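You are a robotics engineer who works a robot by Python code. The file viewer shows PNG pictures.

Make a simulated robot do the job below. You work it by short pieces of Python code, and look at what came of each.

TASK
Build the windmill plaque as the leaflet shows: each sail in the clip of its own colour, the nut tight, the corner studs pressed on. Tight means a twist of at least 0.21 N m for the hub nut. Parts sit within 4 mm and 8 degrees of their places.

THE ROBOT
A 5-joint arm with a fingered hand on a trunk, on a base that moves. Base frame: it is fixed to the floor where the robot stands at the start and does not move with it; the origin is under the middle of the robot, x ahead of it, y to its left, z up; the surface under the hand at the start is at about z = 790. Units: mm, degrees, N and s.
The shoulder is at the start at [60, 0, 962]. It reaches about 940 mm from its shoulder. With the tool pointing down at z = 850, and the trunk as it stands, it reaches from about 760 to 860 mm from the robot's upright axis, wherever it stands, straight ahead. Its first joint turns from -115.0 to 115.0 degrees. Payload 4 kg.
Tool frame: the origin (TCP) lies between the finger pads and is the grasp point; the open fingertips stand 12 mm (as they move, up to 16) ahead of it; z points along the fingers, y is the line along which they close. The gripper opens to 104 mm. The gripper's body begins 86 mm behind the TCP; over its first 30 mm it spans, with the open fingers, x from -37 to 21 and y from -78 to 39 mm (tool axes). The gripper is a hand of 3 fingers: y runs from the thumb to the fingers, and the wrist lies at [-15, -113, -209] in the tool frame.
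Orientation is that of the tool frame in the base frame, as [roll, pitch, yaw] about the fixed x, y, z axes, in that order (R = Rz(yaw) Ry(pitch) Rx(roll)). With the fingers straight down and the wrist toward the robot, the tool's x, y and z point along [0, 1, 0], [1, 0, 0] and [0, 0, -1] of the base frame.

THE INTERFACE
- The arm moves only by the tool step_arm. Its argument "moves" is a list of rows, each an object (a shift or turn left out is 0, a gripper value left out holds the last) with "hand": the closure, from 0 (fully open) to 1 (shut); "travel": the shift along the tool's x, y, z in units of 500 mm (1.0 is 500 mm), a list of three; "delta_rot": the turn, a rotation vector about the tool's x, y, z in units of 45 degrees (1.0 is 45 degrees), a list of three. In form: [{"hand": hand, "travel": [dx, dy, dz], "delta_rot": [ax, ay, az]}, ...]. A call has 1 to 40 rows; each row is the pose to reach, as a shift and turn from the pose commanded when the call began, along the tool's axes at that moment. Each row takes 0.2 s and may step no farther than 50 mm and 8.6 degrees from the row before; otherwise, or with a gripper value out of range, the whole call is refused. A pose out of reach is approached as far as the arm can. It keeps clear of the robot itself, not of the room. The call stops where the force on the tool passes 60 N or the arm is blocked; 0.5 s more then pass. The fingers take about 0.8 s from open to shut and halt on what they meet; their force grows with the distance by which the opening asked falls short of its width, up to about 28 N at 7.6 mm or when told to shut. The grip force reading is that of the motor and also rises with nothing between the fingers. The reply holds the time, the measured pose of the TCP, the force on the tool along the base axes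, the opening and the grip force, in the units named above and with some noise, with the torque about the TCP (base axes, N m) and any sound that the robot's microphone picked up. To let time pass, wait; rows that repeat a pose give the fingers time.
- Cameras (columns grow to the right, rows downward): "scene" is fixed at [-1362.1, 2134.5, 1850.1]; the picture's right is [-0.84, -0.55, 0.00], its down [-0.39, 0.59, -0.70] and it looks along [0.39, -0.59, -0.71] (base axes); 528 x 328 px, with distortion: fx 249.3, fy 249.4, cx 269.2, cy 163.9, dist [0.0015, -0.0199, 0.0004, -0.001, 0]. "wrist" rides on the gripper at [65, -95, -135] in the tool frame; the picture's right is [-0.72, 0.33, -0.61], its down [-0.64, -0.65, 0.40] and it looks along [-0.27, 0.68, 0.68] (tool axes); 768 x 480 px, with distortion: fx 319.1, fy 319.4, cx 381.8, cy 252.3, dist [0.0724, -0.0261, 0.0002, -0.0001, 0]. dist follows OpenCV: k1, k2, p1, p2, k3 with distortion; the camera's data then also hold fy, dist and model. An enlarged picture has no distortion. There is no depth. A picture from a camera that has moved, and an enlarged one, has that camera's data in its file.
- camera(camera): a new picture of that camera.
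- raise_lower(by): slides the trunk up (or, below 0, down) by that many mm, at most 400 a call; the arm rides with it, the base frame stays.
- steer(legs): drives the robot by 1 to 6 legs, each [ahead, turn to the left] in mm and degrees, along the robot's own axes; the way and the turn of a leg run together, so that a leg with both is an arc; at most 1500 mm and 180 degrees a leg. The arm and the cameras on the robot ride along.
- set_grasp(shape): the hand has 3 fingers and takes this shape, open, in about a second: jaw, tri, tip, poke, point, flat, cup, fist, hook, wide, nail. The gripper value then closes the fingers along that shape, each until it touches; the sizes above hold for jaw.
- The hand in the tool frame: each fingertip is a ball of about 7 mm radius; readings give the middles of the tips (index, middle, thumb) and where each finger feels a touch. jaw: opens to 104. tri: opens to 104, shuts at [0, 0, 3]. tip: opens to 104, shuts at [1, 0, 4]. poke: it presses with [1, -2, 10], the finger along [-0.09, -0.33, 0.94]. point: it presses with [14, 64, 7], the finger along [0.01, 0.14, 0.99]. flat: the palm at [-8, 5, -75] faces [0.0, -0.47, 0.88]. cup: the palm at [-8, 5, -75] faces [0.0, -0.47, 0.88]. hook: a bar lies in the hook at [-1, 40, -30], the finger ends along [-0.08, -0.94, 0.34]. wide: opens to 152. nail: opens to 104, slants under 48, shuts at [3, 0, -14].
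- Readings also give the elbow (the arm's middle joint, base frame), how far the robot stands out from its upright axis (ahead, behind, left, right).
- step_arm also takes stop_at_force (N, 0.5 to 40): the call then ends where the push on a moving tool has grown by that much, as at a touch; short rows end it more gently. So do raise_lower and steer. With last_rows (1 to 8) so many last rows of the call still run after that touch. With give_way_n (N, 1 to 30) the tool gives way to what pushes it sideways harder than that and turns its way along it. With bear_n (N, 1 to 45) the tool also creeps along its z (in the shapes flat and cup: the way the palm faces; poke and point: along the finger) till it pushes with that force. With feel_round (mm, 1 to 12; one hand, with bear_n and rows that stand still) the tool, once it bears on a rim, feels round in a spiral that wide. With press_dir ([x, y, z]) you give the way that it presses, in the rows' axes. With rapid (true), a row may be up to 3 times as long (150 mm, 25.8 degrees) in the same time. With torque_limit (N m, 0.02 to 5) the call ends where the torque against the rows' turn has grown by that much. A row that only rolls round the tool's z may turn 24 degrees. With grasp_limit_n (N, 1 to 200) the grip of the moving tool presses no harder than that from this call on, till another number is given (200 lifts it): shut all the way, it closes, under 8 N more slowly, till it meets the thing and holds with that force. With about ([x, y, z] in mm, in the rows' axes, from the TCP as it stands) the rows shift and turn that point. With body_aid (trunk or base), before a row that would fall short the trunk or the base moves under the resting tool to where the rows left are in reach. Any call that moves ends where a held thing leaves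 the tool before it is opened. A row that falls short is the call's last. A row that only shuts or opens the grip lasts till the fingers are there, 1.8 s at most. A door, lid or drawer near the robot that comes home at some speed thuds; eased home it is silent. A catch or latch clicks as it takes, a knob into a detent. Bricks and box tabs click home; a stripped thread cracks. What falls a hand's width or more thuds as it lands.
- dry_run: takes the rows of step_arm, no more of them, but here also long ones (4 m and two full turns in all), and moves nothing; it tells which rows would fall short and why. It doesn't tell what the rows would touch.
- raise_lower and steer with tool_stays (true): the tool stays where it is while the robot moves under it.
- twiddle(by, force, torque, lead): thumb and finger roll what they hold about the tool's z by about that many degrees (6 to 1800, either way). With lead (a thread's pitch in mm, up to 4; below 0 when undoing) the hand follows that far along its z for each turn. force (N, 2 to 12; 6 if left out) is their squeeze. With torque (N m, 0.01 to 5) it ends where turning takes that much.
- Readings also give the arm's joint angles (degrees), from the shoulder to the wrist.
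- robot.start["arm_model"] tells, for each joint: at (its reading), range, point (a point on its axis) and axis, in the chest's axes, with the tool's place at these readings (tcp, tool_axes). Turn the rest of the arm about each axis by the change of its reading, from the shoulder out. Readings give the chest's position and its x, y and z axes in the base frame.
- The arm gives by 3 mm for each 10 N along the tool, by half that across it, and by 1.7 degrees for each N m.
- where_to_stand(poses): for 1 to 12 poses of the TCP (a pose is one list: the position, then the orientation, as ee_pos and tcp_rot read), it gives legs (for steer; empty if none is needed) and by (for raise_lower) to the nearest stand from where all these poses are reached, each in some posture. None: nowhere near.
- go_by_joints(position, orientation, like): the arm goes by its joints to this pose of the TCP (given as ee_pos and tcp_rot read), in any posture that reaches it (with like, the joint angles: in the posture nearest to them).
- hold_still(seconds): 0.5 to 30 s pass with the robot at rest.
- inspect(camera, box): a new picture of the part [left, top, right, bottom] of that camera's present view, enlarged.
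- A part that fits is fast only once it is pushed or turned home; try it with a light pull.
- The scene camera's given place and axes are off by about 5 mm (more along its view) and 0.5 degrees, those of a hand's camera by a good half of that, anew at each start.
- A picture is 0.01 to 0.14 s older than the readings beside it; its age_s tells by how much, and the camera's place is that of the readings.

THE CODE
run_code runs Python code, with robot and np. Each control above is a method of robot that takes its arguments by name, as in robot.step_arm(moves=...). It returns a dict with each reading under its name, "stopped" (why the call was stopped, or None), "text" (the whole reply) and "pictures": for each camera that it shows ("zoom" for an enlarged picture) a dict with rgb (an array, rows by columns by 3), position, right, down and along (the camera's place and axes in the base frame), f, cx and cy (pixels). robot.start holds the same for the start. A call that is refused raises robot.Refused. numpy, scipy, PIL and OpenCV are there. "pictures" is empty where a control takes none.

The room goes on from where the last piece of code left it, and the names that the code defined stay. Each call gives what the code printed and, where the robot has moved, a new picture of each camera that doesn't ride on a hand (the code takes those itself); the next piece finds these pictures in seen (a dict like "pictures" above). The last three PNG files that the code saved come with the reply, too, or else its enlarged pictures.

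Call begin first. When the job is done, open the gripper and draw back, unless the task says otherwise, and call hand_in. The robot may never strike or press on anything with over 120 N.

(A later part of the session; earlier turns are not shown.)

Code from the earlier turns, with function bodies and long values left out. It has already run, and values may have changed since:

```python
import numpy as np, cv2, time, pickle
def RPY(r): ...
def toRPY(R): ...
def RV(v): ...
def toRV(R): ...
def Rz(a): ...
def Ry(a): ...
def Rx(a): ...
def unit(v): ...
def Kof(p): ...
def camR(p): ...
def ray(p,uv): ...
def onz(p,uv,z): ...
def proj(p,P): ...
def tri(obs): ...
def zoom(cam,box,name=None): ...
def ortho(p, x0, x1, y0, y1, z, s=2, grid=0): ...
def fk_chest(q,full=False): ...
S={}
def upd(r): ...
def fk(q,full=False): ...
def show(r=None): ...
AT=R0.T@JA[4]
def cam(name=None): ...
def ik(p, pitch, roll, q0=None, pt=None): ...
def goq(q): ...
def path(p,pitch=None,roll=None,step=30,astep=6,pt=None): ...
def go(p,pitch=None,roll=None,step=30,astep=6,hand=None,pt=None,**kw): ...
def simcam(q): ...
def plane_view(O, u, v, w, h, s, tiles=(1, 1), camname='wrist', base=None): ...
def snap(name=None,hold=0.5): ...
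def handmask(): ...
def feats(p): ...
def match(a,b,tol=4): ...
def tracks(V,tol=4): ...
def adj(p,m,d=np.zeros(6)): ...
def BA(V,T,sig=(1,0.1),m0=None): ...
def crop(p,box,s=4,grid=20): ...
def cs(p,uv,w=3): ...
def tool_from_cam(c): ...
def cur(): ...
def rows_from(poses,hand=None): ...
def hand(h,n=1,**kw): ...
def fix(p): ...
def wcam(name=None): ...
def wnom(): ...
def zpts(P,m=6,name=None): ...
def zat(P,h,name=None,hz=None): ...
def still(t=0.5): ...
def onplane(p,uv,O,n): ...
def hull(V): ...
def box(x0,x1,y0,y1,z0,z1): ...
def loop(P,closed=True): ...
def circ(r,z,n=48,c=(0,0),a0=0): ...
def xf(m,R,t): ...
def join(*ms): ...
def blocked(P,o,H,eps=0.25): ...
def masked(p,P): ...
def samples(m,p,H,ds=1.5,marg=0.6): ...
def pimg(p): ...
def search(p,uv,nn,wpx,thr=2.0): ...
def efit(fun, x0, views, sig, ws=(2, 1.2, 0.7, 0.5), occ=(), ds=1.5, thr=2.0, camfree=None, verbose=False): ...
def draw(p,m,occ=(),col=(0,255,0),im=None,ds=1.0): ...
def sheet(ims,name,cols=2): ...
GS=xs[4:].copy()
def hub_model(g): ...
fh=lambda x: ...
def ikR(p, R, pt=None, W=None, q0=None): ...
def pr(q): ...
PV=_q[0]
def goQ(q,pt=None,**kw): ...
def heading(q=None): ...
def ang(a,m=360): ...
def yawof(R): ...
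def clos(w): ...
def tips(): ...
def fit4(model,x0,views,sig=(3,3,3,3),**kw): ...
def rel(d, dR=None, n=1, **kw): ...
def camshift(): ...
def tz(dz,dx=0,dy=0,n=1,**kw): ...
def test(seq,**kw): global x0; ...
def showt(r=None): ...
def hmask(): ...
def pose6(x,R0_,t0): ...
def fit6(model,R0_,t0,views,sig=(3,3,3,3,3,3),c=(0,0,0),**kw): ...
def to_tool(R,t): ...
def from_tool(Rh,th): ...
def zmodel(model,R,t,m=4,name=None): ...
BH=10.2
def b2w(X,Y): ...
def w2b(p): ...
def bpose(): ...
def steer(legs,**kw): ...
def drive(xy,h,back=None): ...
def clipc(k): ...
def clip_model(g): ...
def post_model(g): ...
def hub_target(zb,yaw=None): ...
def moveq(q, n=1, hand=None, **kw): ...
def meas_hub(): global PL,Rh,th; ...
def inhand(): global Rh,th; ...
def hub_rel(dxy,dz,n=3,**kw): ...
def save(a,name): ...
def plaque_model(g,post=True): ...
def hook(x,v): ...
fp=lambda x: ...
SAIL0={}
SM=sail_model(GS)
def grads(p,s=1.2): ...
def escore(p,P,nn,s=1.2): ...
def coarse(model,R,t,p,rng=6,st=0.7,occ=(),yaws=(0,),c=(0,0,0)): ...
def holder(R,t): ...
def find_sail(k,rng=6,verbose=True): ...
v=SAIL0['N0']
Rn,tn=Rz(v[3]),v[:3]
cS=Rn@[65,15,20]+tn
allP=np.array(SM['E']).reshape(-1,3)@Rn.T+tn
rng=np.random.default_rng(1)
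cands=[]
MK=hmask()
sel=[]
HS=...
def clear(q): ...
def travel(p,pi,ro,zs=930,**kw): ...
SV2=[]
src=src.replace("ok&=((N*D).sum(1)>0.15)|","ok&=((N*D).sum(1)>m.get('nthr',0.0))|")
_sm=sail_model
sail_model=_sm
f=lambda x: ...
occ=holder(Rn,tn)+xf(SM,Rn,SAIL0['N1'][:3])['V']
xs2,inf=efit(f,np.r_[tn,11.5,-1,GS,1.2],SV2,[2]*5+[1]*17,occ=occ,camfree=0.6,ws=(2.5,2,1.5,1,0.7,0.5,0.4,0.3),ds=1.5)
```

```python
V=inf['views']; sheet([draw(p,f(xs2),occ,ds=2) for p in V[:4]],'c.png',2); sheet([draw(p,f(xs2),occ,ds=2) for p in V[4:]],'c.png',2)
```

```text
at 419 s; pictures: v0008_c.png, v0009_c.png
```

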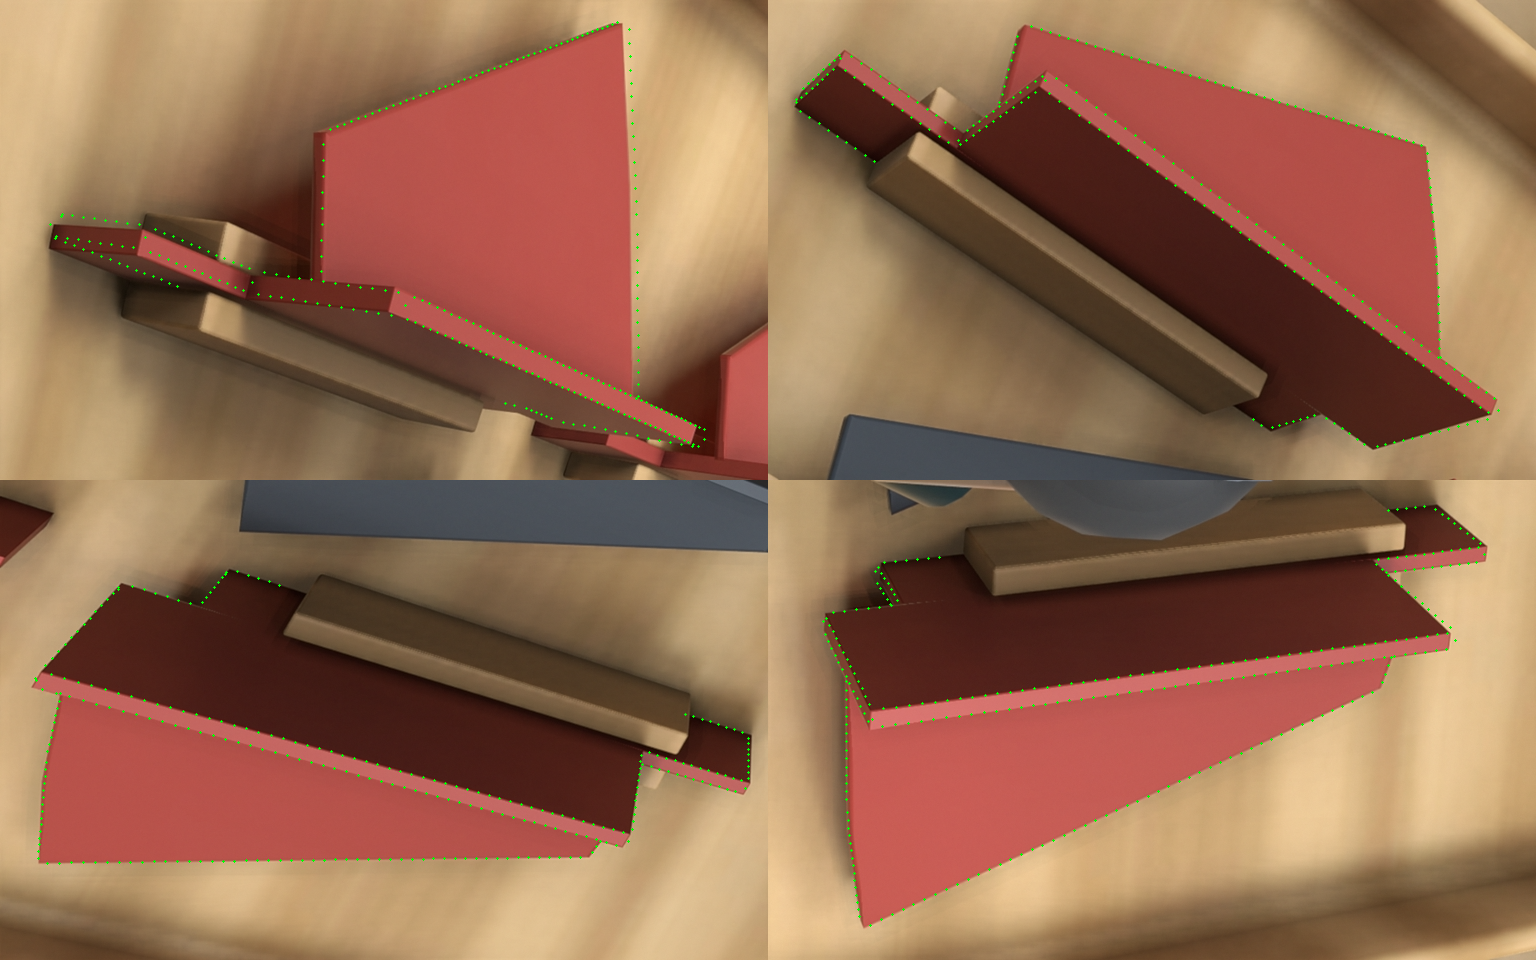

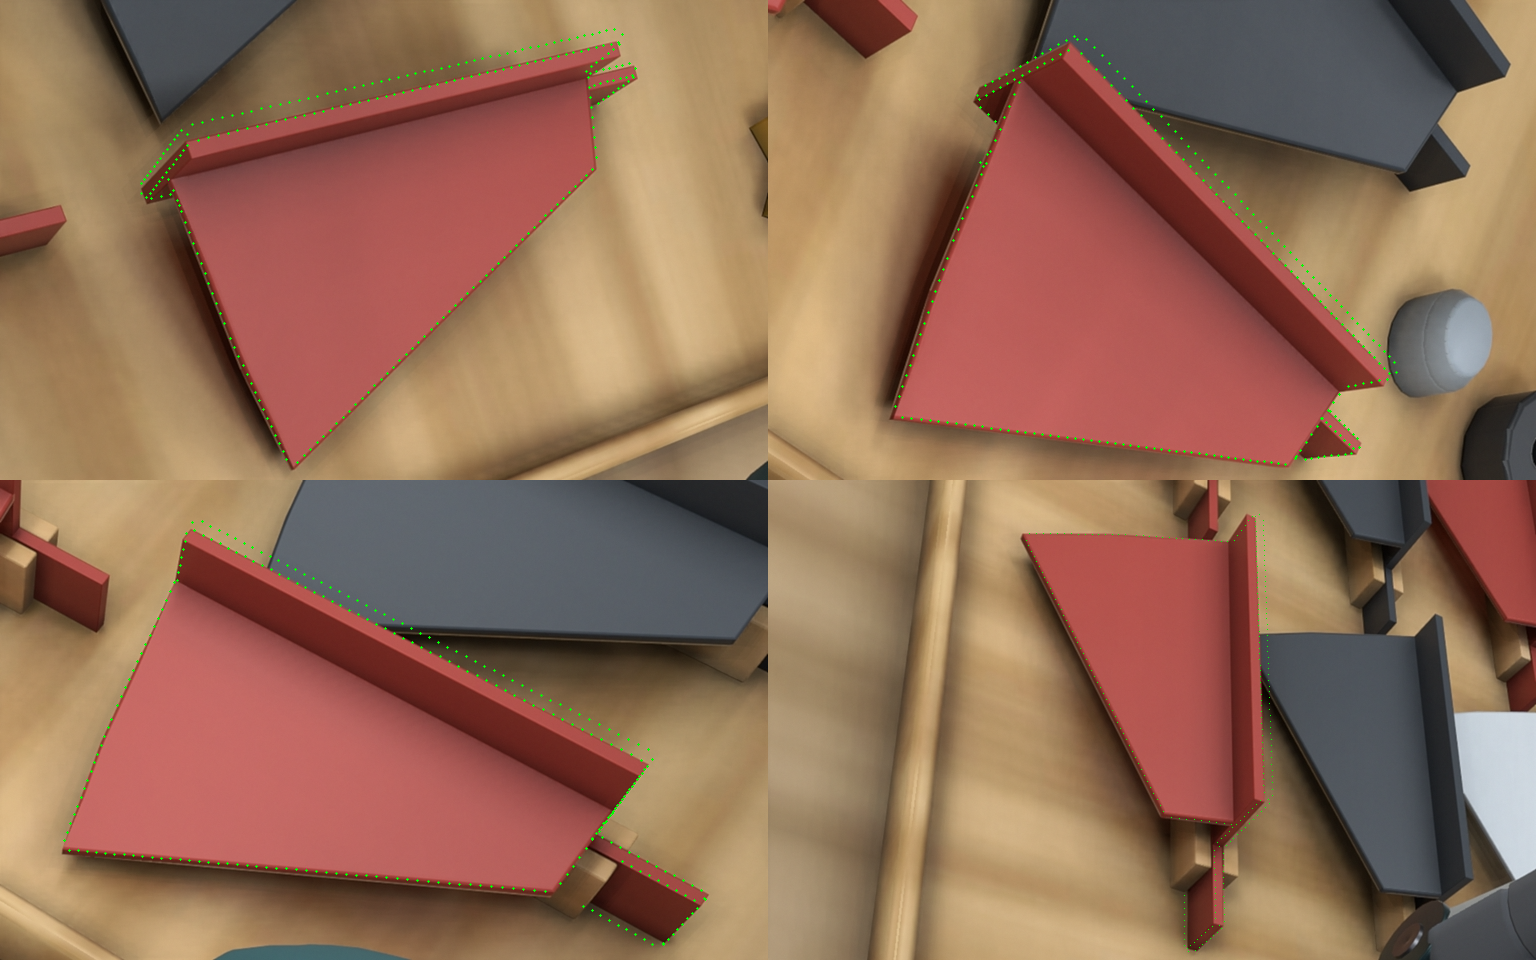

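```python
smsrc = r'''
def sail_model(g):
    t,lt,ht,H,L,lb,ho,hb,sl,lB,nB,lA,nA,lM,nM,lW,tb=g; t=t/2
    prof=[(0,0),(0,ht),(lt,ht),(lt,H),(L,H),(L,ho),(lb,ho),(lb,0)]
    E=loop([(a,t,b) for a,b in prof])+loop([(a,-t,b) for a,b in prof])+[(np.array([a,t,b]),np.array([a,-t,b])) for a,b in prof]
    N=[np.zeros(3)]*len(E)
    bl=np.array([(a,b,hb-np.tan(np.radians(sl))*b) for a,b in [(lt,t),(lB,nB),(lA,nA),(lM,nM),(lW,t)]])
    lo=bl-tb*np.array([0,np.sin(np.radians(sl)),np.cos(np.radians(sl))]); up=unit(bl[0]-lo[0])
    for a,b,c,d in zip(bl[:-1],bl[1:],lo[:-1],lo[1:]):
        n=unit(np.cross(up,b-a)); E+=[(a,b),(c,d)]; N+=[-n,n]
    E+=[(bl[0],bl[-1])]; N+=[np.array([0,1.,-0.08])]
    return {'E':np.array(E,float),'N':np.array(N),'V':[box(0,lb,-t,t,0,ht),box(lt,L,-t,t,ho,H),np.r_[bl,lo]]}
'''
exec(smsrc); open('lib9.py','w').write(smsrc)
best=None
for ro,H in [(-3,41),(-4,41),(-2.5,40.5),(-3,42)]:
    x0=xs2.copy(); x0[4]=ro; x0[8]=H; x0[2]=796; x0[1]=366.4; x0[12]=30.5; x0[13]=17; x0[17]=56.5; x0[15]=18.3; x0[21]=1.6
    xs3,inf=efit(f,x0,SV2,[2]*5+[1]*17,occ=occ,camfree=0.6,ws=(1.5,1.5,1,1,0.7,0.5,0.4,0.3),ds=1.5)
    print(xs3,inf['med'],inf['in'])
    if best is None or inf['in']>best[1]['in']: best=(xs3,inf)
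xs3,inf=best; print(inf['sd'],inf['dc'])
V=inf['views']; sheet([draw(V[i],f(xs3),occ,ds=2) for i in (0,3,4,6)],'c.png',2)
```

```text
[453.63 366.31 796.54  11.32  -2.61   2.99  24.52  15.58  38.93 125.31 112.05  13.08  27.96  16.76  24.58  18.88 113.53  57.83 120.38  30.1  125.15
   0.17] 0.044 0.86
[453.83 365.93 795.95  11.34  -4.47   2.95  24.76  15.01  40.94 125.71 112.51  12.61  29.47  17.01  24.87  18.28 114.09  58.13 120.78  30.   125.36
   0.96] 0.051 0.71
[453.79 366.08 796.18  11.32  -2.62   2.98  24.55  15.57  38.96 125.41 112.2   13.06  27.96  16.75  24.59  18.9  113.66  57.9  120.55  30.17 125.24
   0.14] 0.043 0.93
[453.74 366.16 795.76  11.33  -2.46   2.91  24.6   15.69  42.74 125.57 112.35  13.13  27.98  17.11  24.67  18.75 113.86  57.75 120.65  29.92 125.38
  -0.33] 0.055 0.7
[0.26 0.26 0.39 0.04 0.07 0.03 0.08 0.11 0.11 0.15 0.16 0.16 0.11 0.11 0.14 0.07 0.16 0.1  0.23 0.89 0.19 0.15] [[ 0.08 -0.19 -0.39 -0.01 -0.   -0.01]
 [-0.25 -0.38 -0.5  -0.08  0.02  0.01]
 [-0.48  0.19 -0.98 -0.06  0.01  0.02]
 [-0.47  0.15 -0.1  -0.    0.04 -0.01]
 [ 0.69  0.1   1.15 -0.01  0.02  0.  ]
 [ 0.11  0.72  0.56 -0.01  0.06  0.03]
 [-0.09 -0.48  0.06 -0.02  0.03 -0.01]
 [ 0.42 -0.09  0.18  0.01 -0.05 -0.02]]
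at 419 s; pictures: v0010_c.png
```

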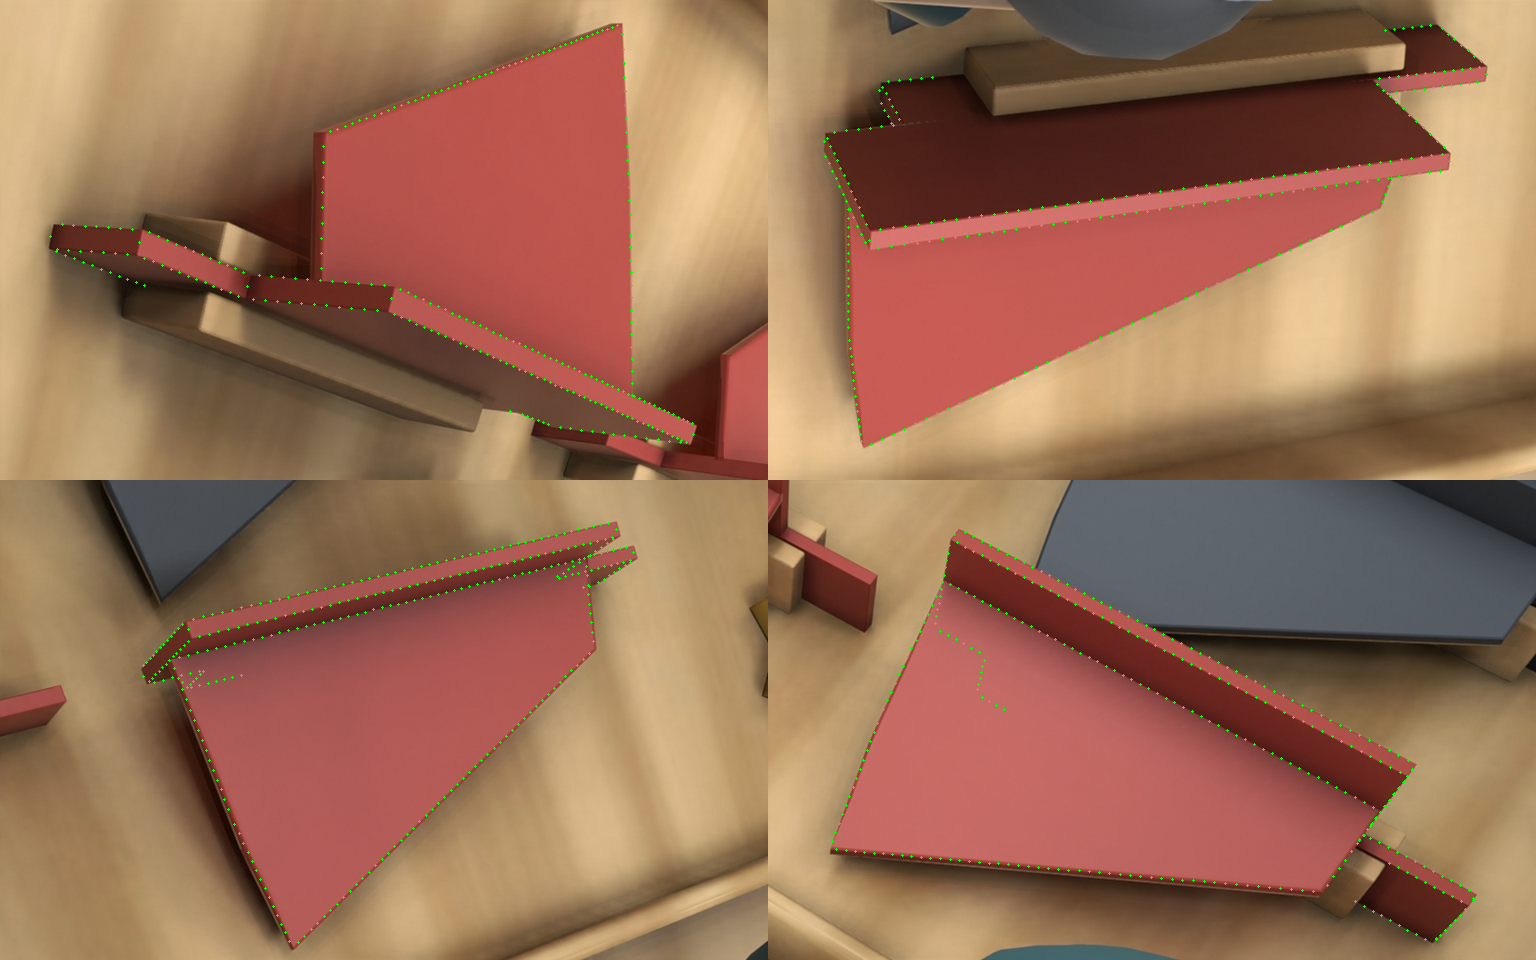

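```python
GS=xs3[5:].copy(); GS[-1]=1.6
def sail_top(g):
    m=sail_model(g); E=list(m['E'][:24]); N=list(m['N'][:24])
    for k in range(4): E.append(m['E'][24+2*k]); N.append(np.zeros(3))
    E.append(m['E'][-1]); N.append(m['N'][-1])
    return {'E':np.array(E),'N':np.array(N),'V':m['V']}
SM=sail_top(GS)
go((330,560,930),PV,0); hand(clos(42),2); still(); showt()
P,R=cur(); hv=np.array([0,.7985,-.602]); dv=AT
w=wcam()
ims=[]
for xx in (9,0):
    O=P+R@(np.array([xx,0,0])-50*hv-110*dv)
    im=plane_view(O,R@hv,R@dv,160,150,4,(2,2),base=w) if False else None
    z=zpts([O,O+160*R@hv,O+150*R@dv,O+160*R@hv+150*R@dv],2)
    X,Y=np.meshgrid((np.arange(640)+.5)/4,(np.arange(600)+.5)/4); Q=O+X[...,None]*(R@hv)+Y[...,None]*(R@dv)
    uv=proj(z,Q.reshape(-1,3)).astype(np.float32); im=cv2.remap(z['rgb'],uv[:,0].reshape(X.shape),uv[:,1].reshape(X.shape),cv2.INTER_CUBIC)
    for a in range(0,160,10):
        for b in range(0,150,10): cv2.circle(im,(a*4,b*4),1,(0,255,0),-1)
    for a in range(0,160,20): cv2.putText(im,str(a-50),(a*4-8,595),0,.4,(255,255,0),1)
    for b in range(10,150,20): cv2.putText(im,str(110-b),(0,b*4+4),0,.4,(255,255,0),1)
    ims.append(im)
sheet(ims,'f.png')
zoom('scene',[195,20,245,70],None); sc=zoom('scene',[195,30,250,75]); save(sc,'s.png')
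```

```text
t 422.6 pos [333.8, 561.1, 930.6] rot [-143.2, 0.0, 99.9] F [0.1, 0.5, -0.3] T [0.01, -0.04, 0.0] w 42.6 gf 0.0 q [0.3, 19.5, 121.6, 38.9, 0.0] base [-82.1, 473.9, 10.2] chestz 1110.1 STOP: None
    mean force: [-0.15, 0.03, 0.13]
    tips [[9.1, 28.1, 3.2], [-9.3, 28.1, 2.8], [-0.2, -29.7, 3.2]]
at 423 s; pictures: scene, v0011_f.png, v0012_s.png
```

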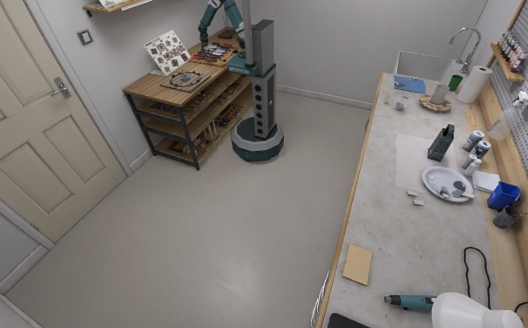

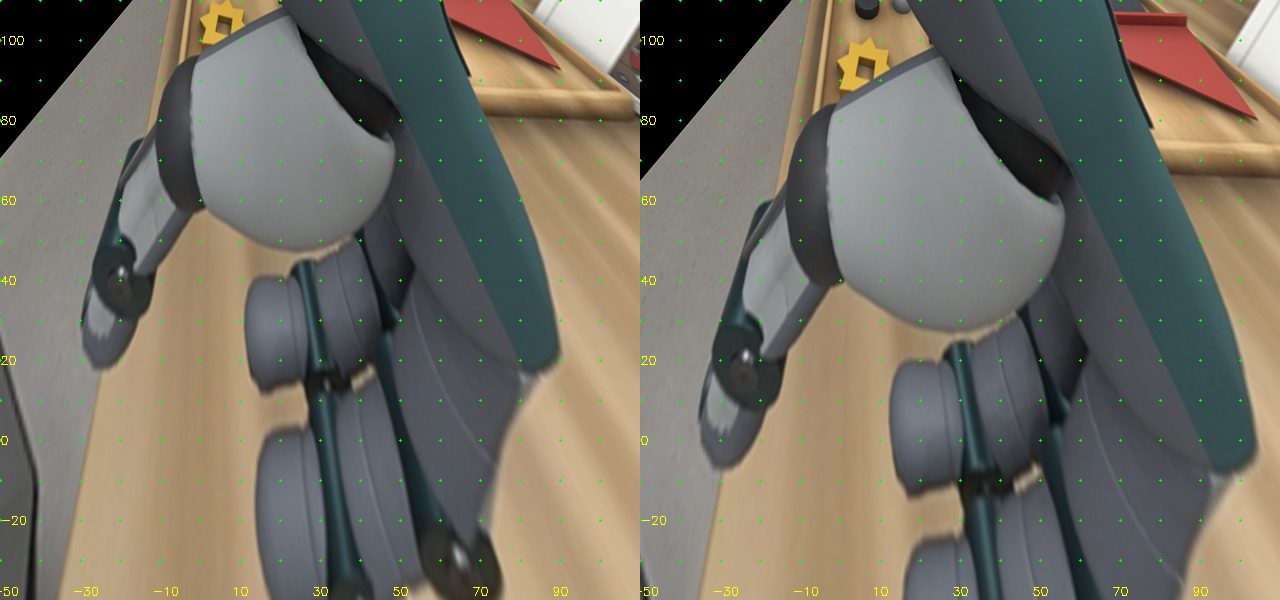

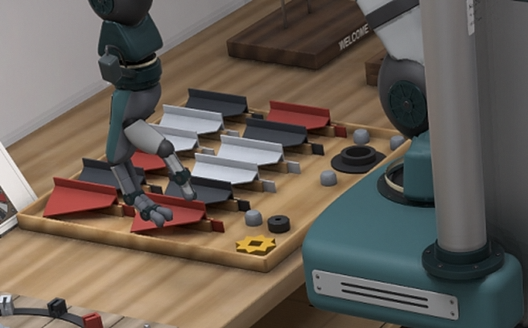

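```python
go((330,560,930),PV,-32); still(); P,R=cur()
sc0=robot.camera(camera='scene')['pictures']['scene']
u=proj(sc0,P); sc=zoom('scene',[u[0]-14,u[1]-16,u[0]+14,u[1]+8])
O=P+R@(np.array([9,0,0])-70*hv-130*dv)
X,Y=np.meshgrid((np.arange(800)+.5)/4,(np.arange(800)+.5)/4); Q=O+X[...,None]*(R@hv)+Y[...,None]*(R@dv)
uv=proj(sc,Q.reshape(-1,3)).astype(np.float32); im=cv2.remap(sc['rgb'],uv[:,0].reshape(X.shape),uv[:,1].reshape(X.shape),cv2.INTER_CUBIC)
for a in range(0,200,10):
    for b in range(0,200,10): cv2.circle(im,(a*4,b*4),1,(0,255,0),-1)
for a in range(0,200,20): cv2.putText(im,str(a-70),(a*4-8,795),0,.4,(255,255,0),1)
for b in range(10,200,20): cv2.putText(im,str(130-b),(0,b*4+4),0,.4,(255,255,0),1)
print([(t@hv,-t@dv) for t in np.array(S['r']['fingertips'])], R.T@unit(sc['position']-P))
sheet([im,sc['rgb']],'f.png')
```

```text
[(np.float64(20.51145), np.float64(-19.46707499617165)), (np.float64(20.75225), np.float64(-19.14715328665753)), (np.float64(-25.64185), np.float64(15.318536173200282))] [ 0.93 -0.25 -0.28]
at 425 s; pictures: scene, v0013_f.png
```

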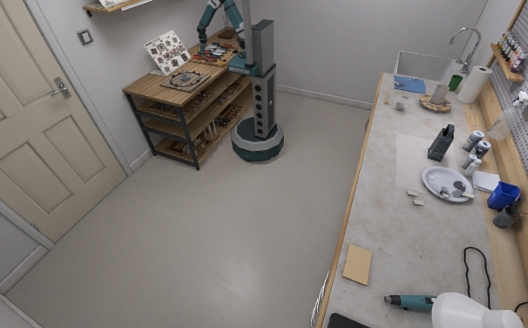

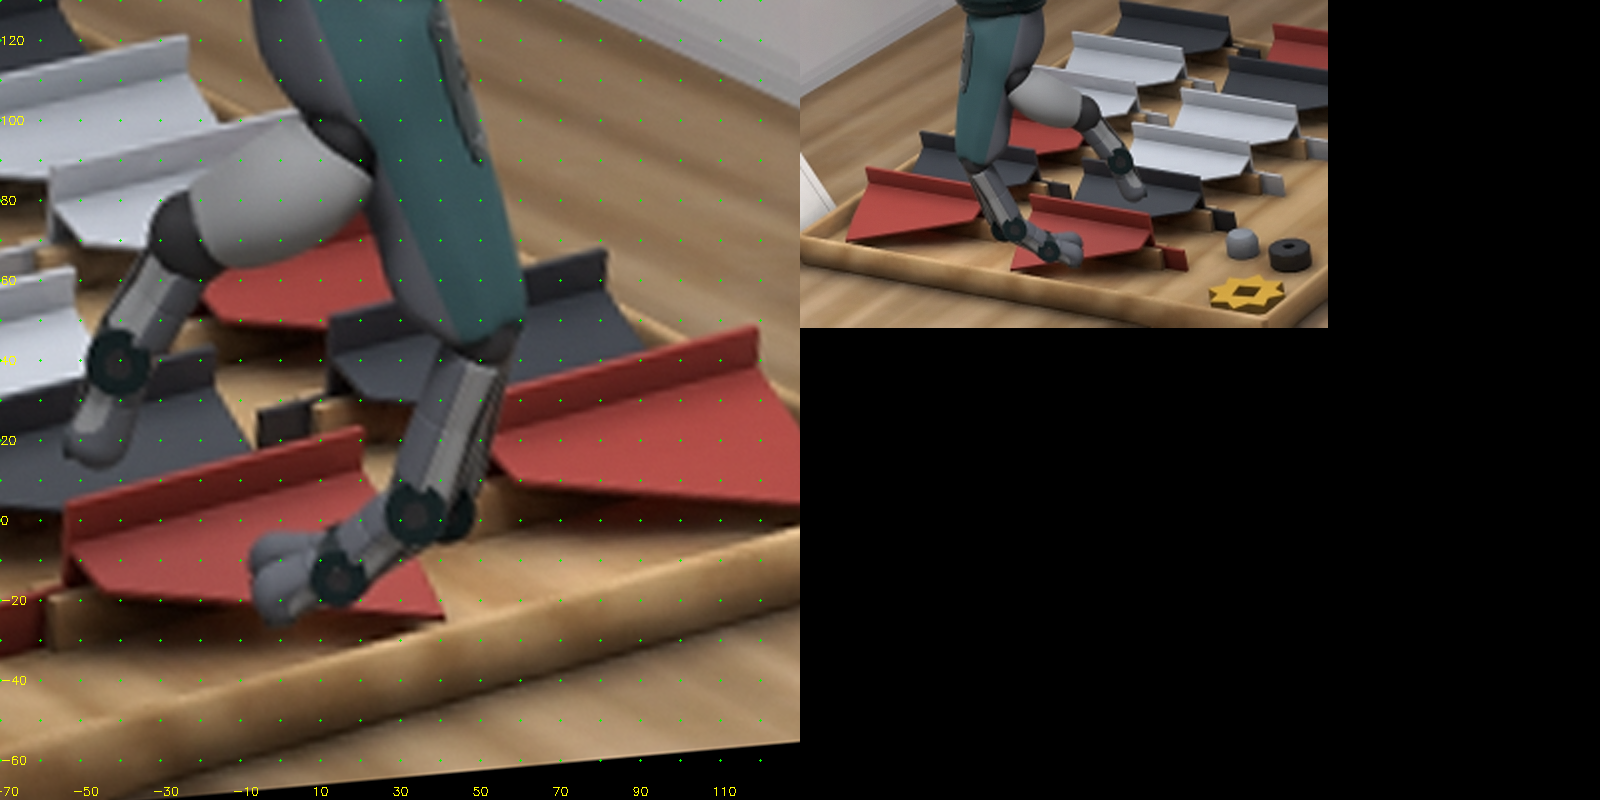

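```python
hand(clos(25))
go((250,640,960),PV,-20); still(); a=fix(zoom('wrist',[0,0,768,480])); save(a,'e.png')
im=ortho(a,130,420,400,900,790,s=2,grid=50); save(im,'e.png')
q=S['q'].copy()
P,R=fk([100,q[1],q[2],q[3],0]); print(P)
sc0=robot.camera(camera='scene')['pictures']['scene']
zs=zoom('scene',[100,60,330,200]); save(zs,'s.png')
for z in (0,): 
    print([w2b(onz(sc0,uv,0)).round() for uv in [(153,155),(197,170),(128,178),(305,95),(370,110),(345,215),(55,247)]])
print([w2b(onz(sc0,uv,790)).round() for uv in [(122,89),(180,105),(160,66)]])
```

```text
[ -7.38 163.04 961.19]
[array([ 968., 1026.]), array([ 400., 1026.]), array([ 965., 1386.]), array([-167., -830.]), array([-1079.,  -801.]), array([-1093.,   972.]), array([ 953., 2175.])]
[array([ 962., 1042.]), array([ 346., 1055.]), array([968., 554.])]
at 428 s; pictures: scene, v0014_e.png, v0015_e.png, v0016_s.png
```

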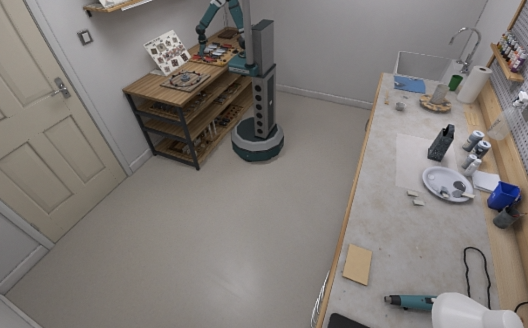

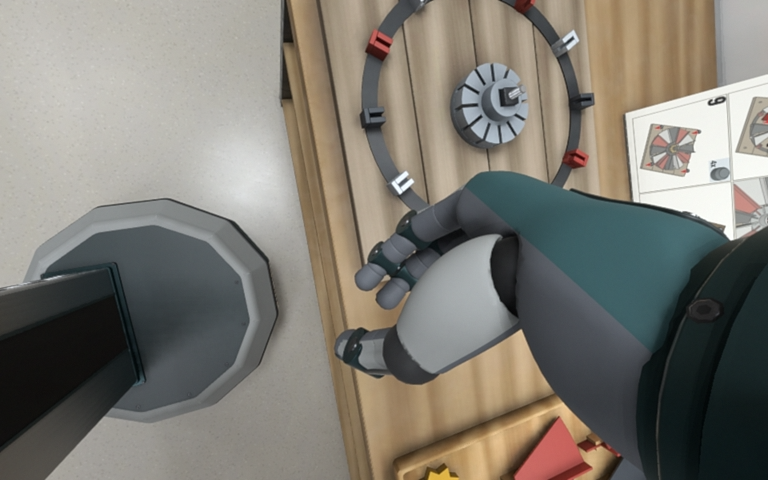

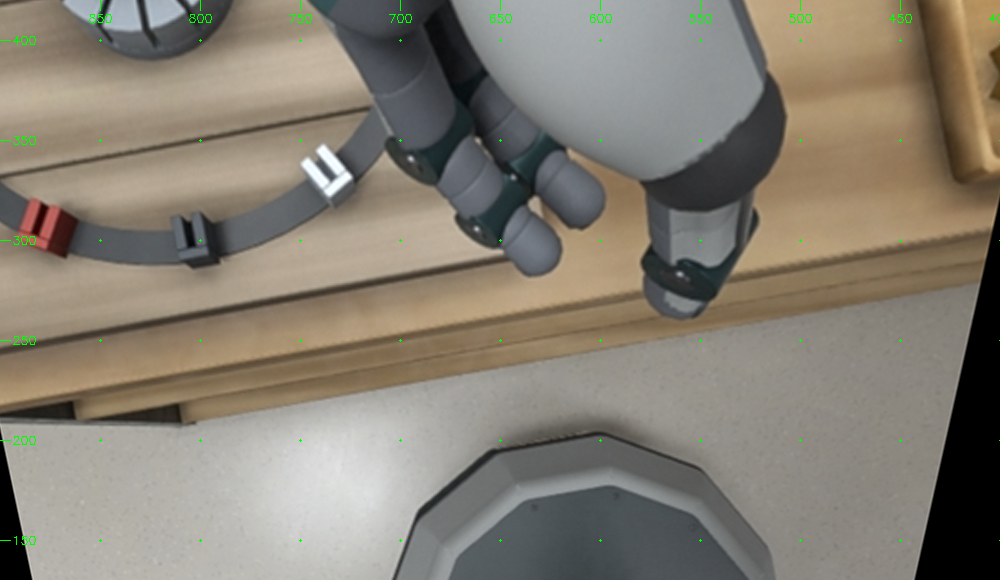

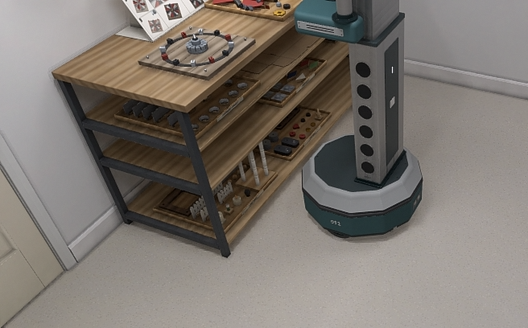

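```python
lib10 = r'''
WR=np.array([-15.1,-113.45,-209.2]); BALL=np.array([0,0,3.5]); FLIP=np.diag([1.,-1,-1])
def grasp(kind,phi,delta=0):
    # tool axes in the sail's frame; T: thumb on the blade's side, F: fingers on it
    if kind=='T': return Rx(delta)@Ry(-phi)@FLIP
    return Rx(-delta)@Ry(-phi)@Rz(180)@FLIP
class Stand:
    def __init__(s,xy,h,z): s.xy=np.array(xy,float); s.h=h; s.z=z
    def __enter__(s): s.old=dict(S); S['cp']=np.r_[s.xy,s.z]; S['cR']=Rz(s.h)
    def __exit__(s,*a): S.clear(); S.update(s.old)
    def __repr__(s): return 'Stand(b=%s h=%.1f z=%.0f)'%(w2b(s.xy).round(),s.h-BH,s.z)
def qseed(R,p,flip):
    a=R@AT; psi=np.degrees(np.arctan2(a[1],a[0]))+(180 if flip else 0); tilt=np.degrees(np.arccos(-a[2])); pitch=180+(tilt if flip else -tilt)
    R0_=Rz(psi)@fk_chest([0,20,80,pitch-100,0])[1]; roll=toRV(R0_.T@R)@AT
    return ang(psi),pitch,roll
def plan(R,p,flip=False,dpref=520,dmax=675,Xmax=70,lift=70):
    psi,pitch,roll=qseed(R,p,flip); w=p+R@WR; u=np.array([np.cos(np.radians(psi)),np.sin(np.radians(psi))]); best=None
    if abs(roll)>168: return None
    for d in np.arange(300,dmax+1,5):
        c=w[:2]-d*u
        for hb in [BH,psi]:
            b=c-60*np.array([np.cos(np.radians(hb)),np.sin(np.radians(hb))]); X,Y=w2b(b)
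            if abs(ang(hb-psi))>100 or Y<-420 or X>600: continue
            front=X<=(Xmax if hb==BH else 20); side=(Y>1400 or np.hypot(max(375-X,0),Y-1050)>360 and Y>1050)
            if not(front or side): continue
            cost=abs(d-dpref)+(max(0,X-20)*1.5+(40 if X>20 else 0) if not side else 30)+(0 if hb==BH else 5)
            if best is None or cost<best[0]: best=(cost,b,hb,d)
    if best is None: return None
    _,b,hb,d=best; zb=None
    for z in [1110,1080,1140,1050,1170,1020,1200,990,1230,1260,1290,1320,1350,1380]:
        st=Stand(b,hb,z); good=True
        with st:
            for dz in (lift,0):
                q,ok=ik(p+[0,0,dz],pitch,roll); good&=ok and 14<q[2]<140 and abs(q[3])<108
        if good: st.q=q; st.pitch=pitch; st.roll=roll; st.psi=ang(psi-BH); st.d=d; return st
    return None
def sail_tool(Rs,ts,G,lg,zg=34.5):
    R=Rs@G; return R,Rs@[lg,0,zg]+ts-R@BALL
def tuck(z=975):
    P,R=cur()
    if P[2]<z-25: go([P[0],P[1],z-20])
    a,b=pr(S['q']); hd=heading(); P,R=cur()
    c=S['cp'][:2]+60*S['cR'][:2,0]; off=(R@WR)[:2]; u=np.array([np.cos(np.radians(hd)),np.sin(np.radians(hd))])
    for d in (330,380,430,480):
        try: go(np.r_[c+d*u-off,max(z,P[2]-60)],a,b,step=45,astep=8); return
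        except ValueError: pass
    print('no tuck')
def goto(st):
    b=bpose()
    if np.linalg.norm(b[:2]-st.xy)>6 or abs(ang(b[2]-st.h))>3:
        X0,Y0=w2b(b); X1,Y1=w2b(st.xy); way=[]
        if X0>28 and Y0<1380:
            assert abs(ang(b[2]-BH))<12 or Y0>1050
            if abs(ang(b[2]-BH))<12: steer([[-(X0-10),0]]); X0,Y0=w2b(bpose())
        if X0>28 and Y1<1400: way.append((0,max(Y0,1400)))
        if X1>22 and Y1>1050 and Y0<1400: way.append((0,max(Y1,1400)))
        fin=X1>22 and Y1<=1050
        way.append((10,Y1) if fin else (X1,Y1))
        for k,wp in enumerate(way):
            if k==len(way)-1: drive(b2w(*wp),st.h)
            else: d=b2w(*way[k+1])-b2w(*wp); drive(b2w(*wp),np.degrees(np.arctan2(d[1],d[0])))
        if fin: steer([[X1-w2b(bpose())[0],0]]); print('  in',w2b(bpose()))
def trunk(z):
    dz=z-S['cp'][2]
    if abs(dz)>8:
        P,R=cur()
        if dz<0:
            up=min(-dz,140); go(P+[0,0,up]); upd(robot.raise_lower(by=-up)); trunk(z)
        else:
            up=min(dz,140); upd(robot.raise_lower(by=up)); go(cur()[0]-[0,0,up]); trunk(z)
'''
open('lib10.py','w').write(lib10); exec(lib10)
for i in range(6):
    SAIL0['N%d'%i]=np.r_[np.array([453.8,366.1,796.2])+Rz(11.35)@[0,-71.5*i,0],11.35]
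    SAIL0['F%d'%i]=np.r_[np.array([453.8,366.1,796.2])+Rz(11.35)@[142,-71.5*i,0],11.35]
for k,lg in [('N1',70),('F1',55),('F1',45)]:
    v=SAIL0[k]
    for phi,dl in [(25,0),(30,0),(30,6),(35,0),(35,6),(38,7)]:
        R,p=sail_tool(Rz(v[3]),v[:3],grasp('T',phi,dl),lg); st=plan(R,p)
        print(k,lg,phi,dl,st,None if st is None else (round(st.psi,1),st.d,st.q),round(qseed(R,p,False)[0]-BH,1))
```

```text
N1 70 25 0 None None -59.6
N1 70 30 0 Stand(b=[ 20. 872.] h=0.0 z=1110) (np.float64(-55.3), np.int64(670), array([55.28, 78.31, 39.91, 15.54, 43.81])) -55.3
N1 70 30 6 Stand(b=[ 17. 788.] h=0.0 z=1110) (np.float64(-51.7), np.int64(620), array([51.65, 65.41, 64.53,  8.72, 48.83])) -51.7
N1 70 35 0 Stand(b=[ 20. 783.] h=0.0 z=1110) (np.float64(-51.6), np.int64(590), array([51.57, 63.29, 73.49, -5.92, 49.32])) -51.6
N1 70 35 6 Stand(b=[ 19. 712.] h=0.0 z=1110) (np.float64(-48.0), np.int64(550), array([48.02, 56.65, 85.75, -6.87, 54.5 ])) -48.0
N1 70 38 7 Stand(b=[ 14. 671.] h=0.0 z=1110) (np.float64(-45.5), np.int64(520), array([ 45.48,  53.97,  93.22, -12.92,  58.57])) -45.5
F1 55 25 0 None None -59.6
F1 55 30 0 None None -55.3
F1 55 30 6 None None -51.7
F1 55 35 0 None None -51.6
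F1 55 35 6 Stand(b=[ 62. 807.] h=0.0 z=1110) (np.float64(-48.0), np.int64(675), array([48.02, 80.13, 36.25, 19.14, 54.5 ])) -48.0
F1 55 38 7 Stand(b=[ 32. 784.] h=0.0 z=1110) (np.float64(-45.5), np.int64(675), array([45.48, 80.95, 35.56, 17.76, 58.57])) -45.5
F1 45 25 0 None None -59.6
F1 45 30 0 None None -55.3
F1 45 30 6 None None -51.7
F1 45 35 0 None None -51.6
F1 45 35 6 Stand(b=[ 52. 807.] h=0.0 z=1110) (np.float64(-48.0), np.int64(675), array([48.02, 80.13, 36.25, 19.14, 54.5 ])) -48.0
F1 45 38 7 Stand(b=[ 22. 784.] h=0.0 z=1110) (np.float64(-45.5), np.int64(675), array([45.48, 80.95, 35.56, 17.76, 58.57])) -45.5
at 428 s; pictures: none, as the robot has not moved
```

```python
lib11 = r'''
GONE=set()
def find_sail(k,rng=5,verbose=True):
    v=SAIL0[k]; R,t=Rz(v[3])@Rx(-2.6),v[:3].copy(); z=zmodel(SM,R,t,m=8)
    occ=holder(Rz(v[3]),t)
    for j,u in SAIL0.items():
        if j!=k and j not in GONE and np.linalg.norm(u[:2]-v[:2])<100: occ+=xf(SM,Rz(u[3]),u[:3])['V']
    R,t,s=coarse(SM,R,t,z,rng,occ=occ); occ[:2]=holder(Rz(v[3]),t)
    R,t,i=fit6(SM,R,t,[z],sig=(2,2,1,1,0.3,1),c=(65,0,20),occ=occ,ws=(1.2,0.8,0.5,0.4))
    if verbose: print(k,t,toRPY(R),i['in'],i['med'],i['n'])
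    return R,t,i,draw(z,xf(SM,R,t),occ,ds=2)
def Wsail(Rs,w=(1,0.3,3)): return np.diag(w)@Rs.T
def hover(R,p,Rs,dz=55,w=16):
    q,ok,err=ikR(p+[0,0,dz],R,W=Wsail(Rs),q0=ST.q); assert ok,q
    a,b=pr(q); P=fk(q)[0]
    go([P[0],P[1],max(P[2],min(cur()[0][2],P[2]+50))],a,b,step=45,astep=8,hand=clos(w)); go(P,a,b)
    return Rs.T@err
def pick_prepare(k,G,lg):
    global ST
    v=SAIL0[k]; R,p=sail_tool(Rz(v[3]),v[:3],G,lg); ST=plan(R,p); print(ST,ST.psi,ST.q)
    tuck(); goto(ST); trunk(ST.z)
    print('err',hover(R,p,Rz(v[3]))); still()
    return find_sail(k)
'''
open('lib11.py','w').write(lib11); exec(lib11)
G=grasp('T',30,3); lg=70
Rs,ts,i,im=pick_prepare('N1',G,lg); show()
sheet([wcam(),im],'p.png')
```

```text
Stand(b=[ 19. 831.] h=0.0 z=1110) -53.588197284396514 [53.58 70.93 54.02 11.29 46.2 ]
base [-126.3   823.5    11.24] bench frame [ 21.53 832.85]
Traceback (most recent call last):
  File "code59", line 28, in <module>
    Rs,ts,i,im=pick_prepare('N1',G,lg); show()
               ~~~~~~~~~~~~^^^^^^^^^^^
Refused: row 1 steps farther than a row can; nothing moved
at 439 s; pictures: scene
```

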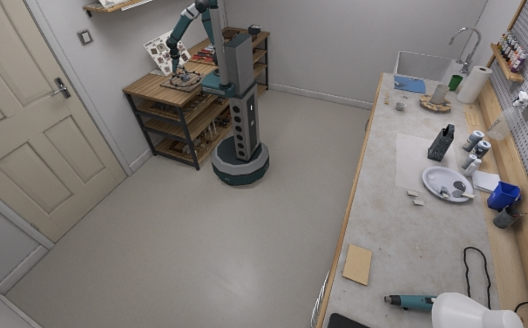

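```python
lib12 = r'''
def go(p,pitch=None,roll=None,step=30,astep=6,hand=None,pt=None,**kw):
    for k in range(6):
        ps=path(p,pitch,roll,step,astep,pt); al=[cur()]+ps
        if all(np.linalg.norm(b[0]-a[0])<48 and np.linalg.norm(toRV(a[1].T@b[1]))<8.2 for a,b in zip(al[:-1],al[1:])): break
        step*=0.8; astep*=0.8
    while ps:
        r=upd(robot.step_arm(moves=rows_from(ps[:38],hand),**kw)); ps=ps[38:]
        if r['stopped']:
            if 'stop_at_force' not in kw: print('STOP',r['stopped'])
            break
    return r
'''
open('lib12.py','w').write(lib12); exec(lib12)
v=SAIL0['N1']; R,p=sail_tool(Rz(v[3]),v[:3],G,lg)
print('err',hover(R,p,Rz(v[3]))); still(); show()
Rs,ts,i,im=find_sail('N1')
sheet([wcam(),im],'p.png')
```

```text
err [-0.02  0.33 -0.  ]
t 447.0 pos [534.0, 307.5, 892.0] rot [-177.0, -29.7, 10.0] F [0.3, 0.4, -0.4] T [0.0, -0.01, 0.02] w 16.5 gf 0.0 q [55.1, 64.5, 56.7, 14.9, 45.5] base [-127.0, 820.6, 11.6] chestz 1110.0 STOP: None
    mean force: [0.06, 0.04, 0.08]
N1 [467.9  296.19 797.55] [-2.65 -0.06 11.38] 0.9 0.043 256
at 447 s; pictures: scene, v0017_p.png
```

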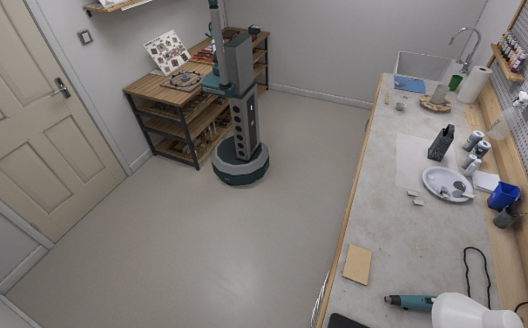

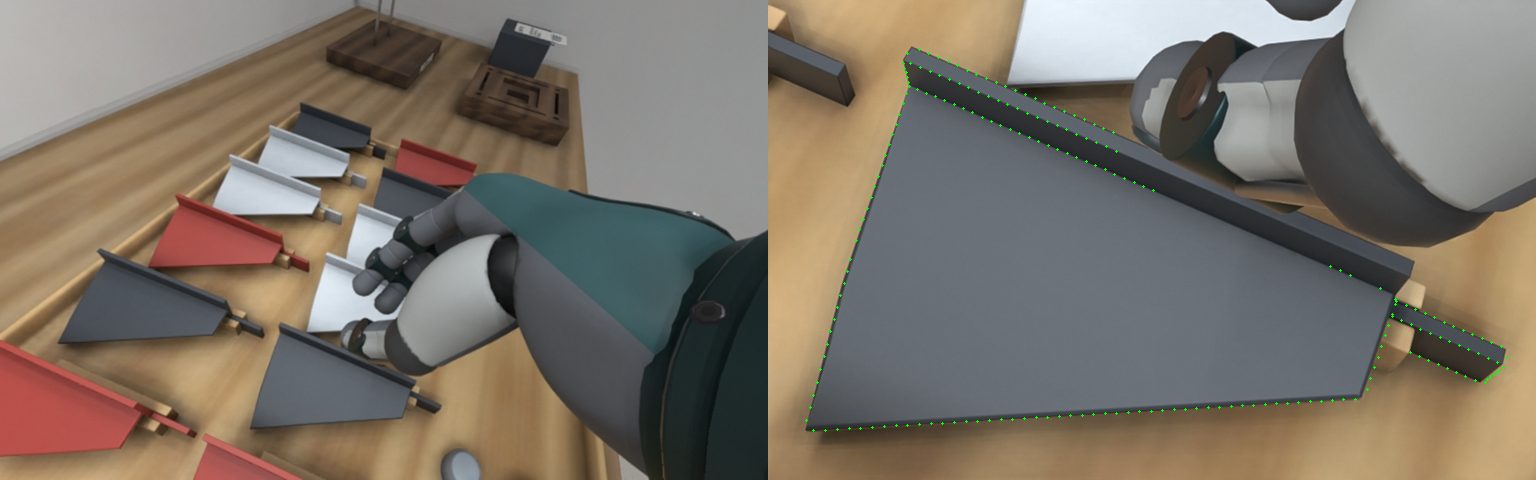

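```python
def descend(Rs,ts,G,lg,zg=34.7,stop=3):
    Ru=Rz(yawof(Rs)); R=Ru@G; pb=Rs@[lg,0,zg]+ts
    q,ok,err=ikR(pb+[0,0,14],R,pt=BALL,W=Wsail(Ru)); assert ok
    goQ(q,pt=BALL)
    q,ok,err=ikR(pb,R,pt=BALL,W=Wsail(Ru)); assert ok
    r=moveq(q,5,stop_at_force=stop)
    print('tips in sail',((tips()-ts)@Rs).round(1).tolist(),Ru.T@err,r['stopped'],r['contact_force']); return r
def touch():
    return [l for l in S['r']['text'].split('\n') if l.startswith('touch')]
r=descend(Rs,ts,G,lg); print(touch())
if not r['stopped']:
    hand(1,3,grasp_limit_n=200); showt(); print('tips in sail',((tips()-ts)@Rs).round(1).tolist())
z=zmodel(SM,Rs,ts); R_,t_,i=fit6(SM,Rs,ts,[z],c=(65,0,20),ws=(2,1.2,0.8,0.5,0.4)); print(t_,toRPY(R_),i['in'],i['med'],i['n'],i['sd'])
sheet([wcam(),draw(z,xf(SM,R_,t_),ds=2)],'p.png')
```

```text
tips in sail [[77.0, -16.3, 36.7], [61.8, -16.3, 28.2], [68.7, 14.3, 36.3]] [-0.02  0.29 -0.  ] None [0.0, 0.0, 0.5]
[]
t 450.7 pos [533.6, 308.4, 836.4] rot [-176.5, -29.5, 9.7] F [0.5, -1.7, 0.9] T [-0.1, -0.02, 0.04] w 0.2 gf 27.9 q [55.0, 70.8, 53.7, 12.0, 45.6] base [-127.0, 820.6, 11.6] chestz 1110.0 STOP: None
    mean force: [0.32, -0.26, 0.01] | touch: [[6.1, 1.8, 3.9], [-11.2, 2.4, 2.8], [-0.9, -1.1, 1.9]] | joints allow a turn about the tool's z of: [0.0, 0.0]
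    tips [[5.9, 5.8, 3.8], [-11.1, 6.3, 2.7], [-0.8, -5.4, 2.8]]
tips in sail [[75.5, -8.2, 37.0], [60.1, -8.0, 29.6], [69.1, 3.2, 35.7]]
[468.23 295.69 797.75] [-3.08  0.12 11.34] 0.05 0.15 18 [2.13 1.68 2.57 2.04 2.83 2.13]
at 451 s; pictures: scene, v0018_p.png
```

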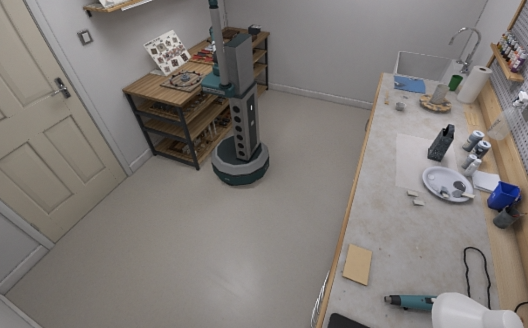

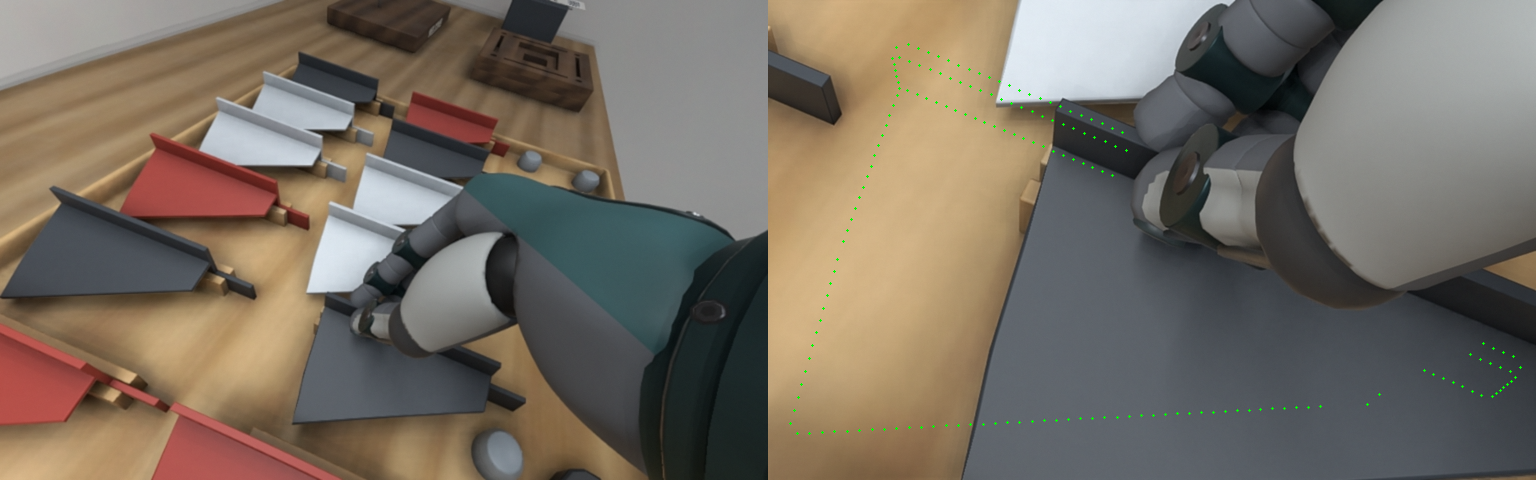

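```python
def search_l(Rs,ts,z,rng=(-45,20)):
    best=None
    for dl in np.arange(rng[0],rng[1],6):
        R_,t_,s=coarse(SM,Rs,ts+Rs@[dl,0,0],z,3.5)
        if best is None or s>best[0]: best=(s,R_,t_)
    return best[1],best[2]
z=zpts(np.r_[np.array(SM['E']).reshape(-1,3),np.array(SM['E']).reshape(-1,3)-[40,0,0]]@Rs.T+ts); z['mask']=hmask()
R_,t_=search_l(Rs,ts,z)
z=zmodel(SM,R_,t_); R_,t_,i=fit6(SM,R_,t_,[z],c=(65,0,20),ws=(3,2,1.2,0.8,0.5,0.4)); print(Rs.T@(t_-ts),toRPY(R_),i['in'],i['med'],i['n'],i['sd'])
print('tips in sail',((tips()-t_)@R_).round(1).tolist())
still(2); showt()
z2=zmodel(SM,R_,t_); R2,t2,i=fit6(SM,R_,t_,[z2],c=(65,0,20),ws=(3,2,1.2,0.8,0.5,0.4)); print(Rs.T@(t2-ts),toRPY(R2),i['in'])
sheet([draw(z,xf(SM,R_,t_),ds=2),draw(z2,xf(SM,R2,t2),ds=2)],'p.png')
```

```text
[-30.68   0.59  -0.21] [ 2.47  0.96 11.11] 0.94 0.05 219 [0.06 0.08 0.2  0.3  0.22 0.11]
tips in sail [[105.5, -4.8, 39.7], [90.3, -5.4, 32.0], [99.2, 6.3, 37.3]]
t 452.7 pos [533.0, 309.5, 835.7] rot [-176.5, -29.5, 9.7] F [0.5, -1.3, -0.1] T [-0.06, -0.04, 0.0] w 0.2 gf 27.8 q [55.0, 70.7, 54.0, 11.9, 45.6] base [-127.0, 820.6, 11.6] chestz 1110.0 STOP: None
    mean force: [0.81, -1.42, 0.36] | touch: [[5.6, 2.0, 4.3], [-10.3, 1.7, 2.3], [-0.4, -1.0, 1.3]]
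    tips [[5.9, 5.8, 3.8], [-9.1, 6.0, 2.7], [-0.8, -5.4, 2.8]]
[-30.97   0.69  -0.93] [ 1.76  0.9  11.41] 0.94
at 453 s; pictures: scene, v0019_p.png
```

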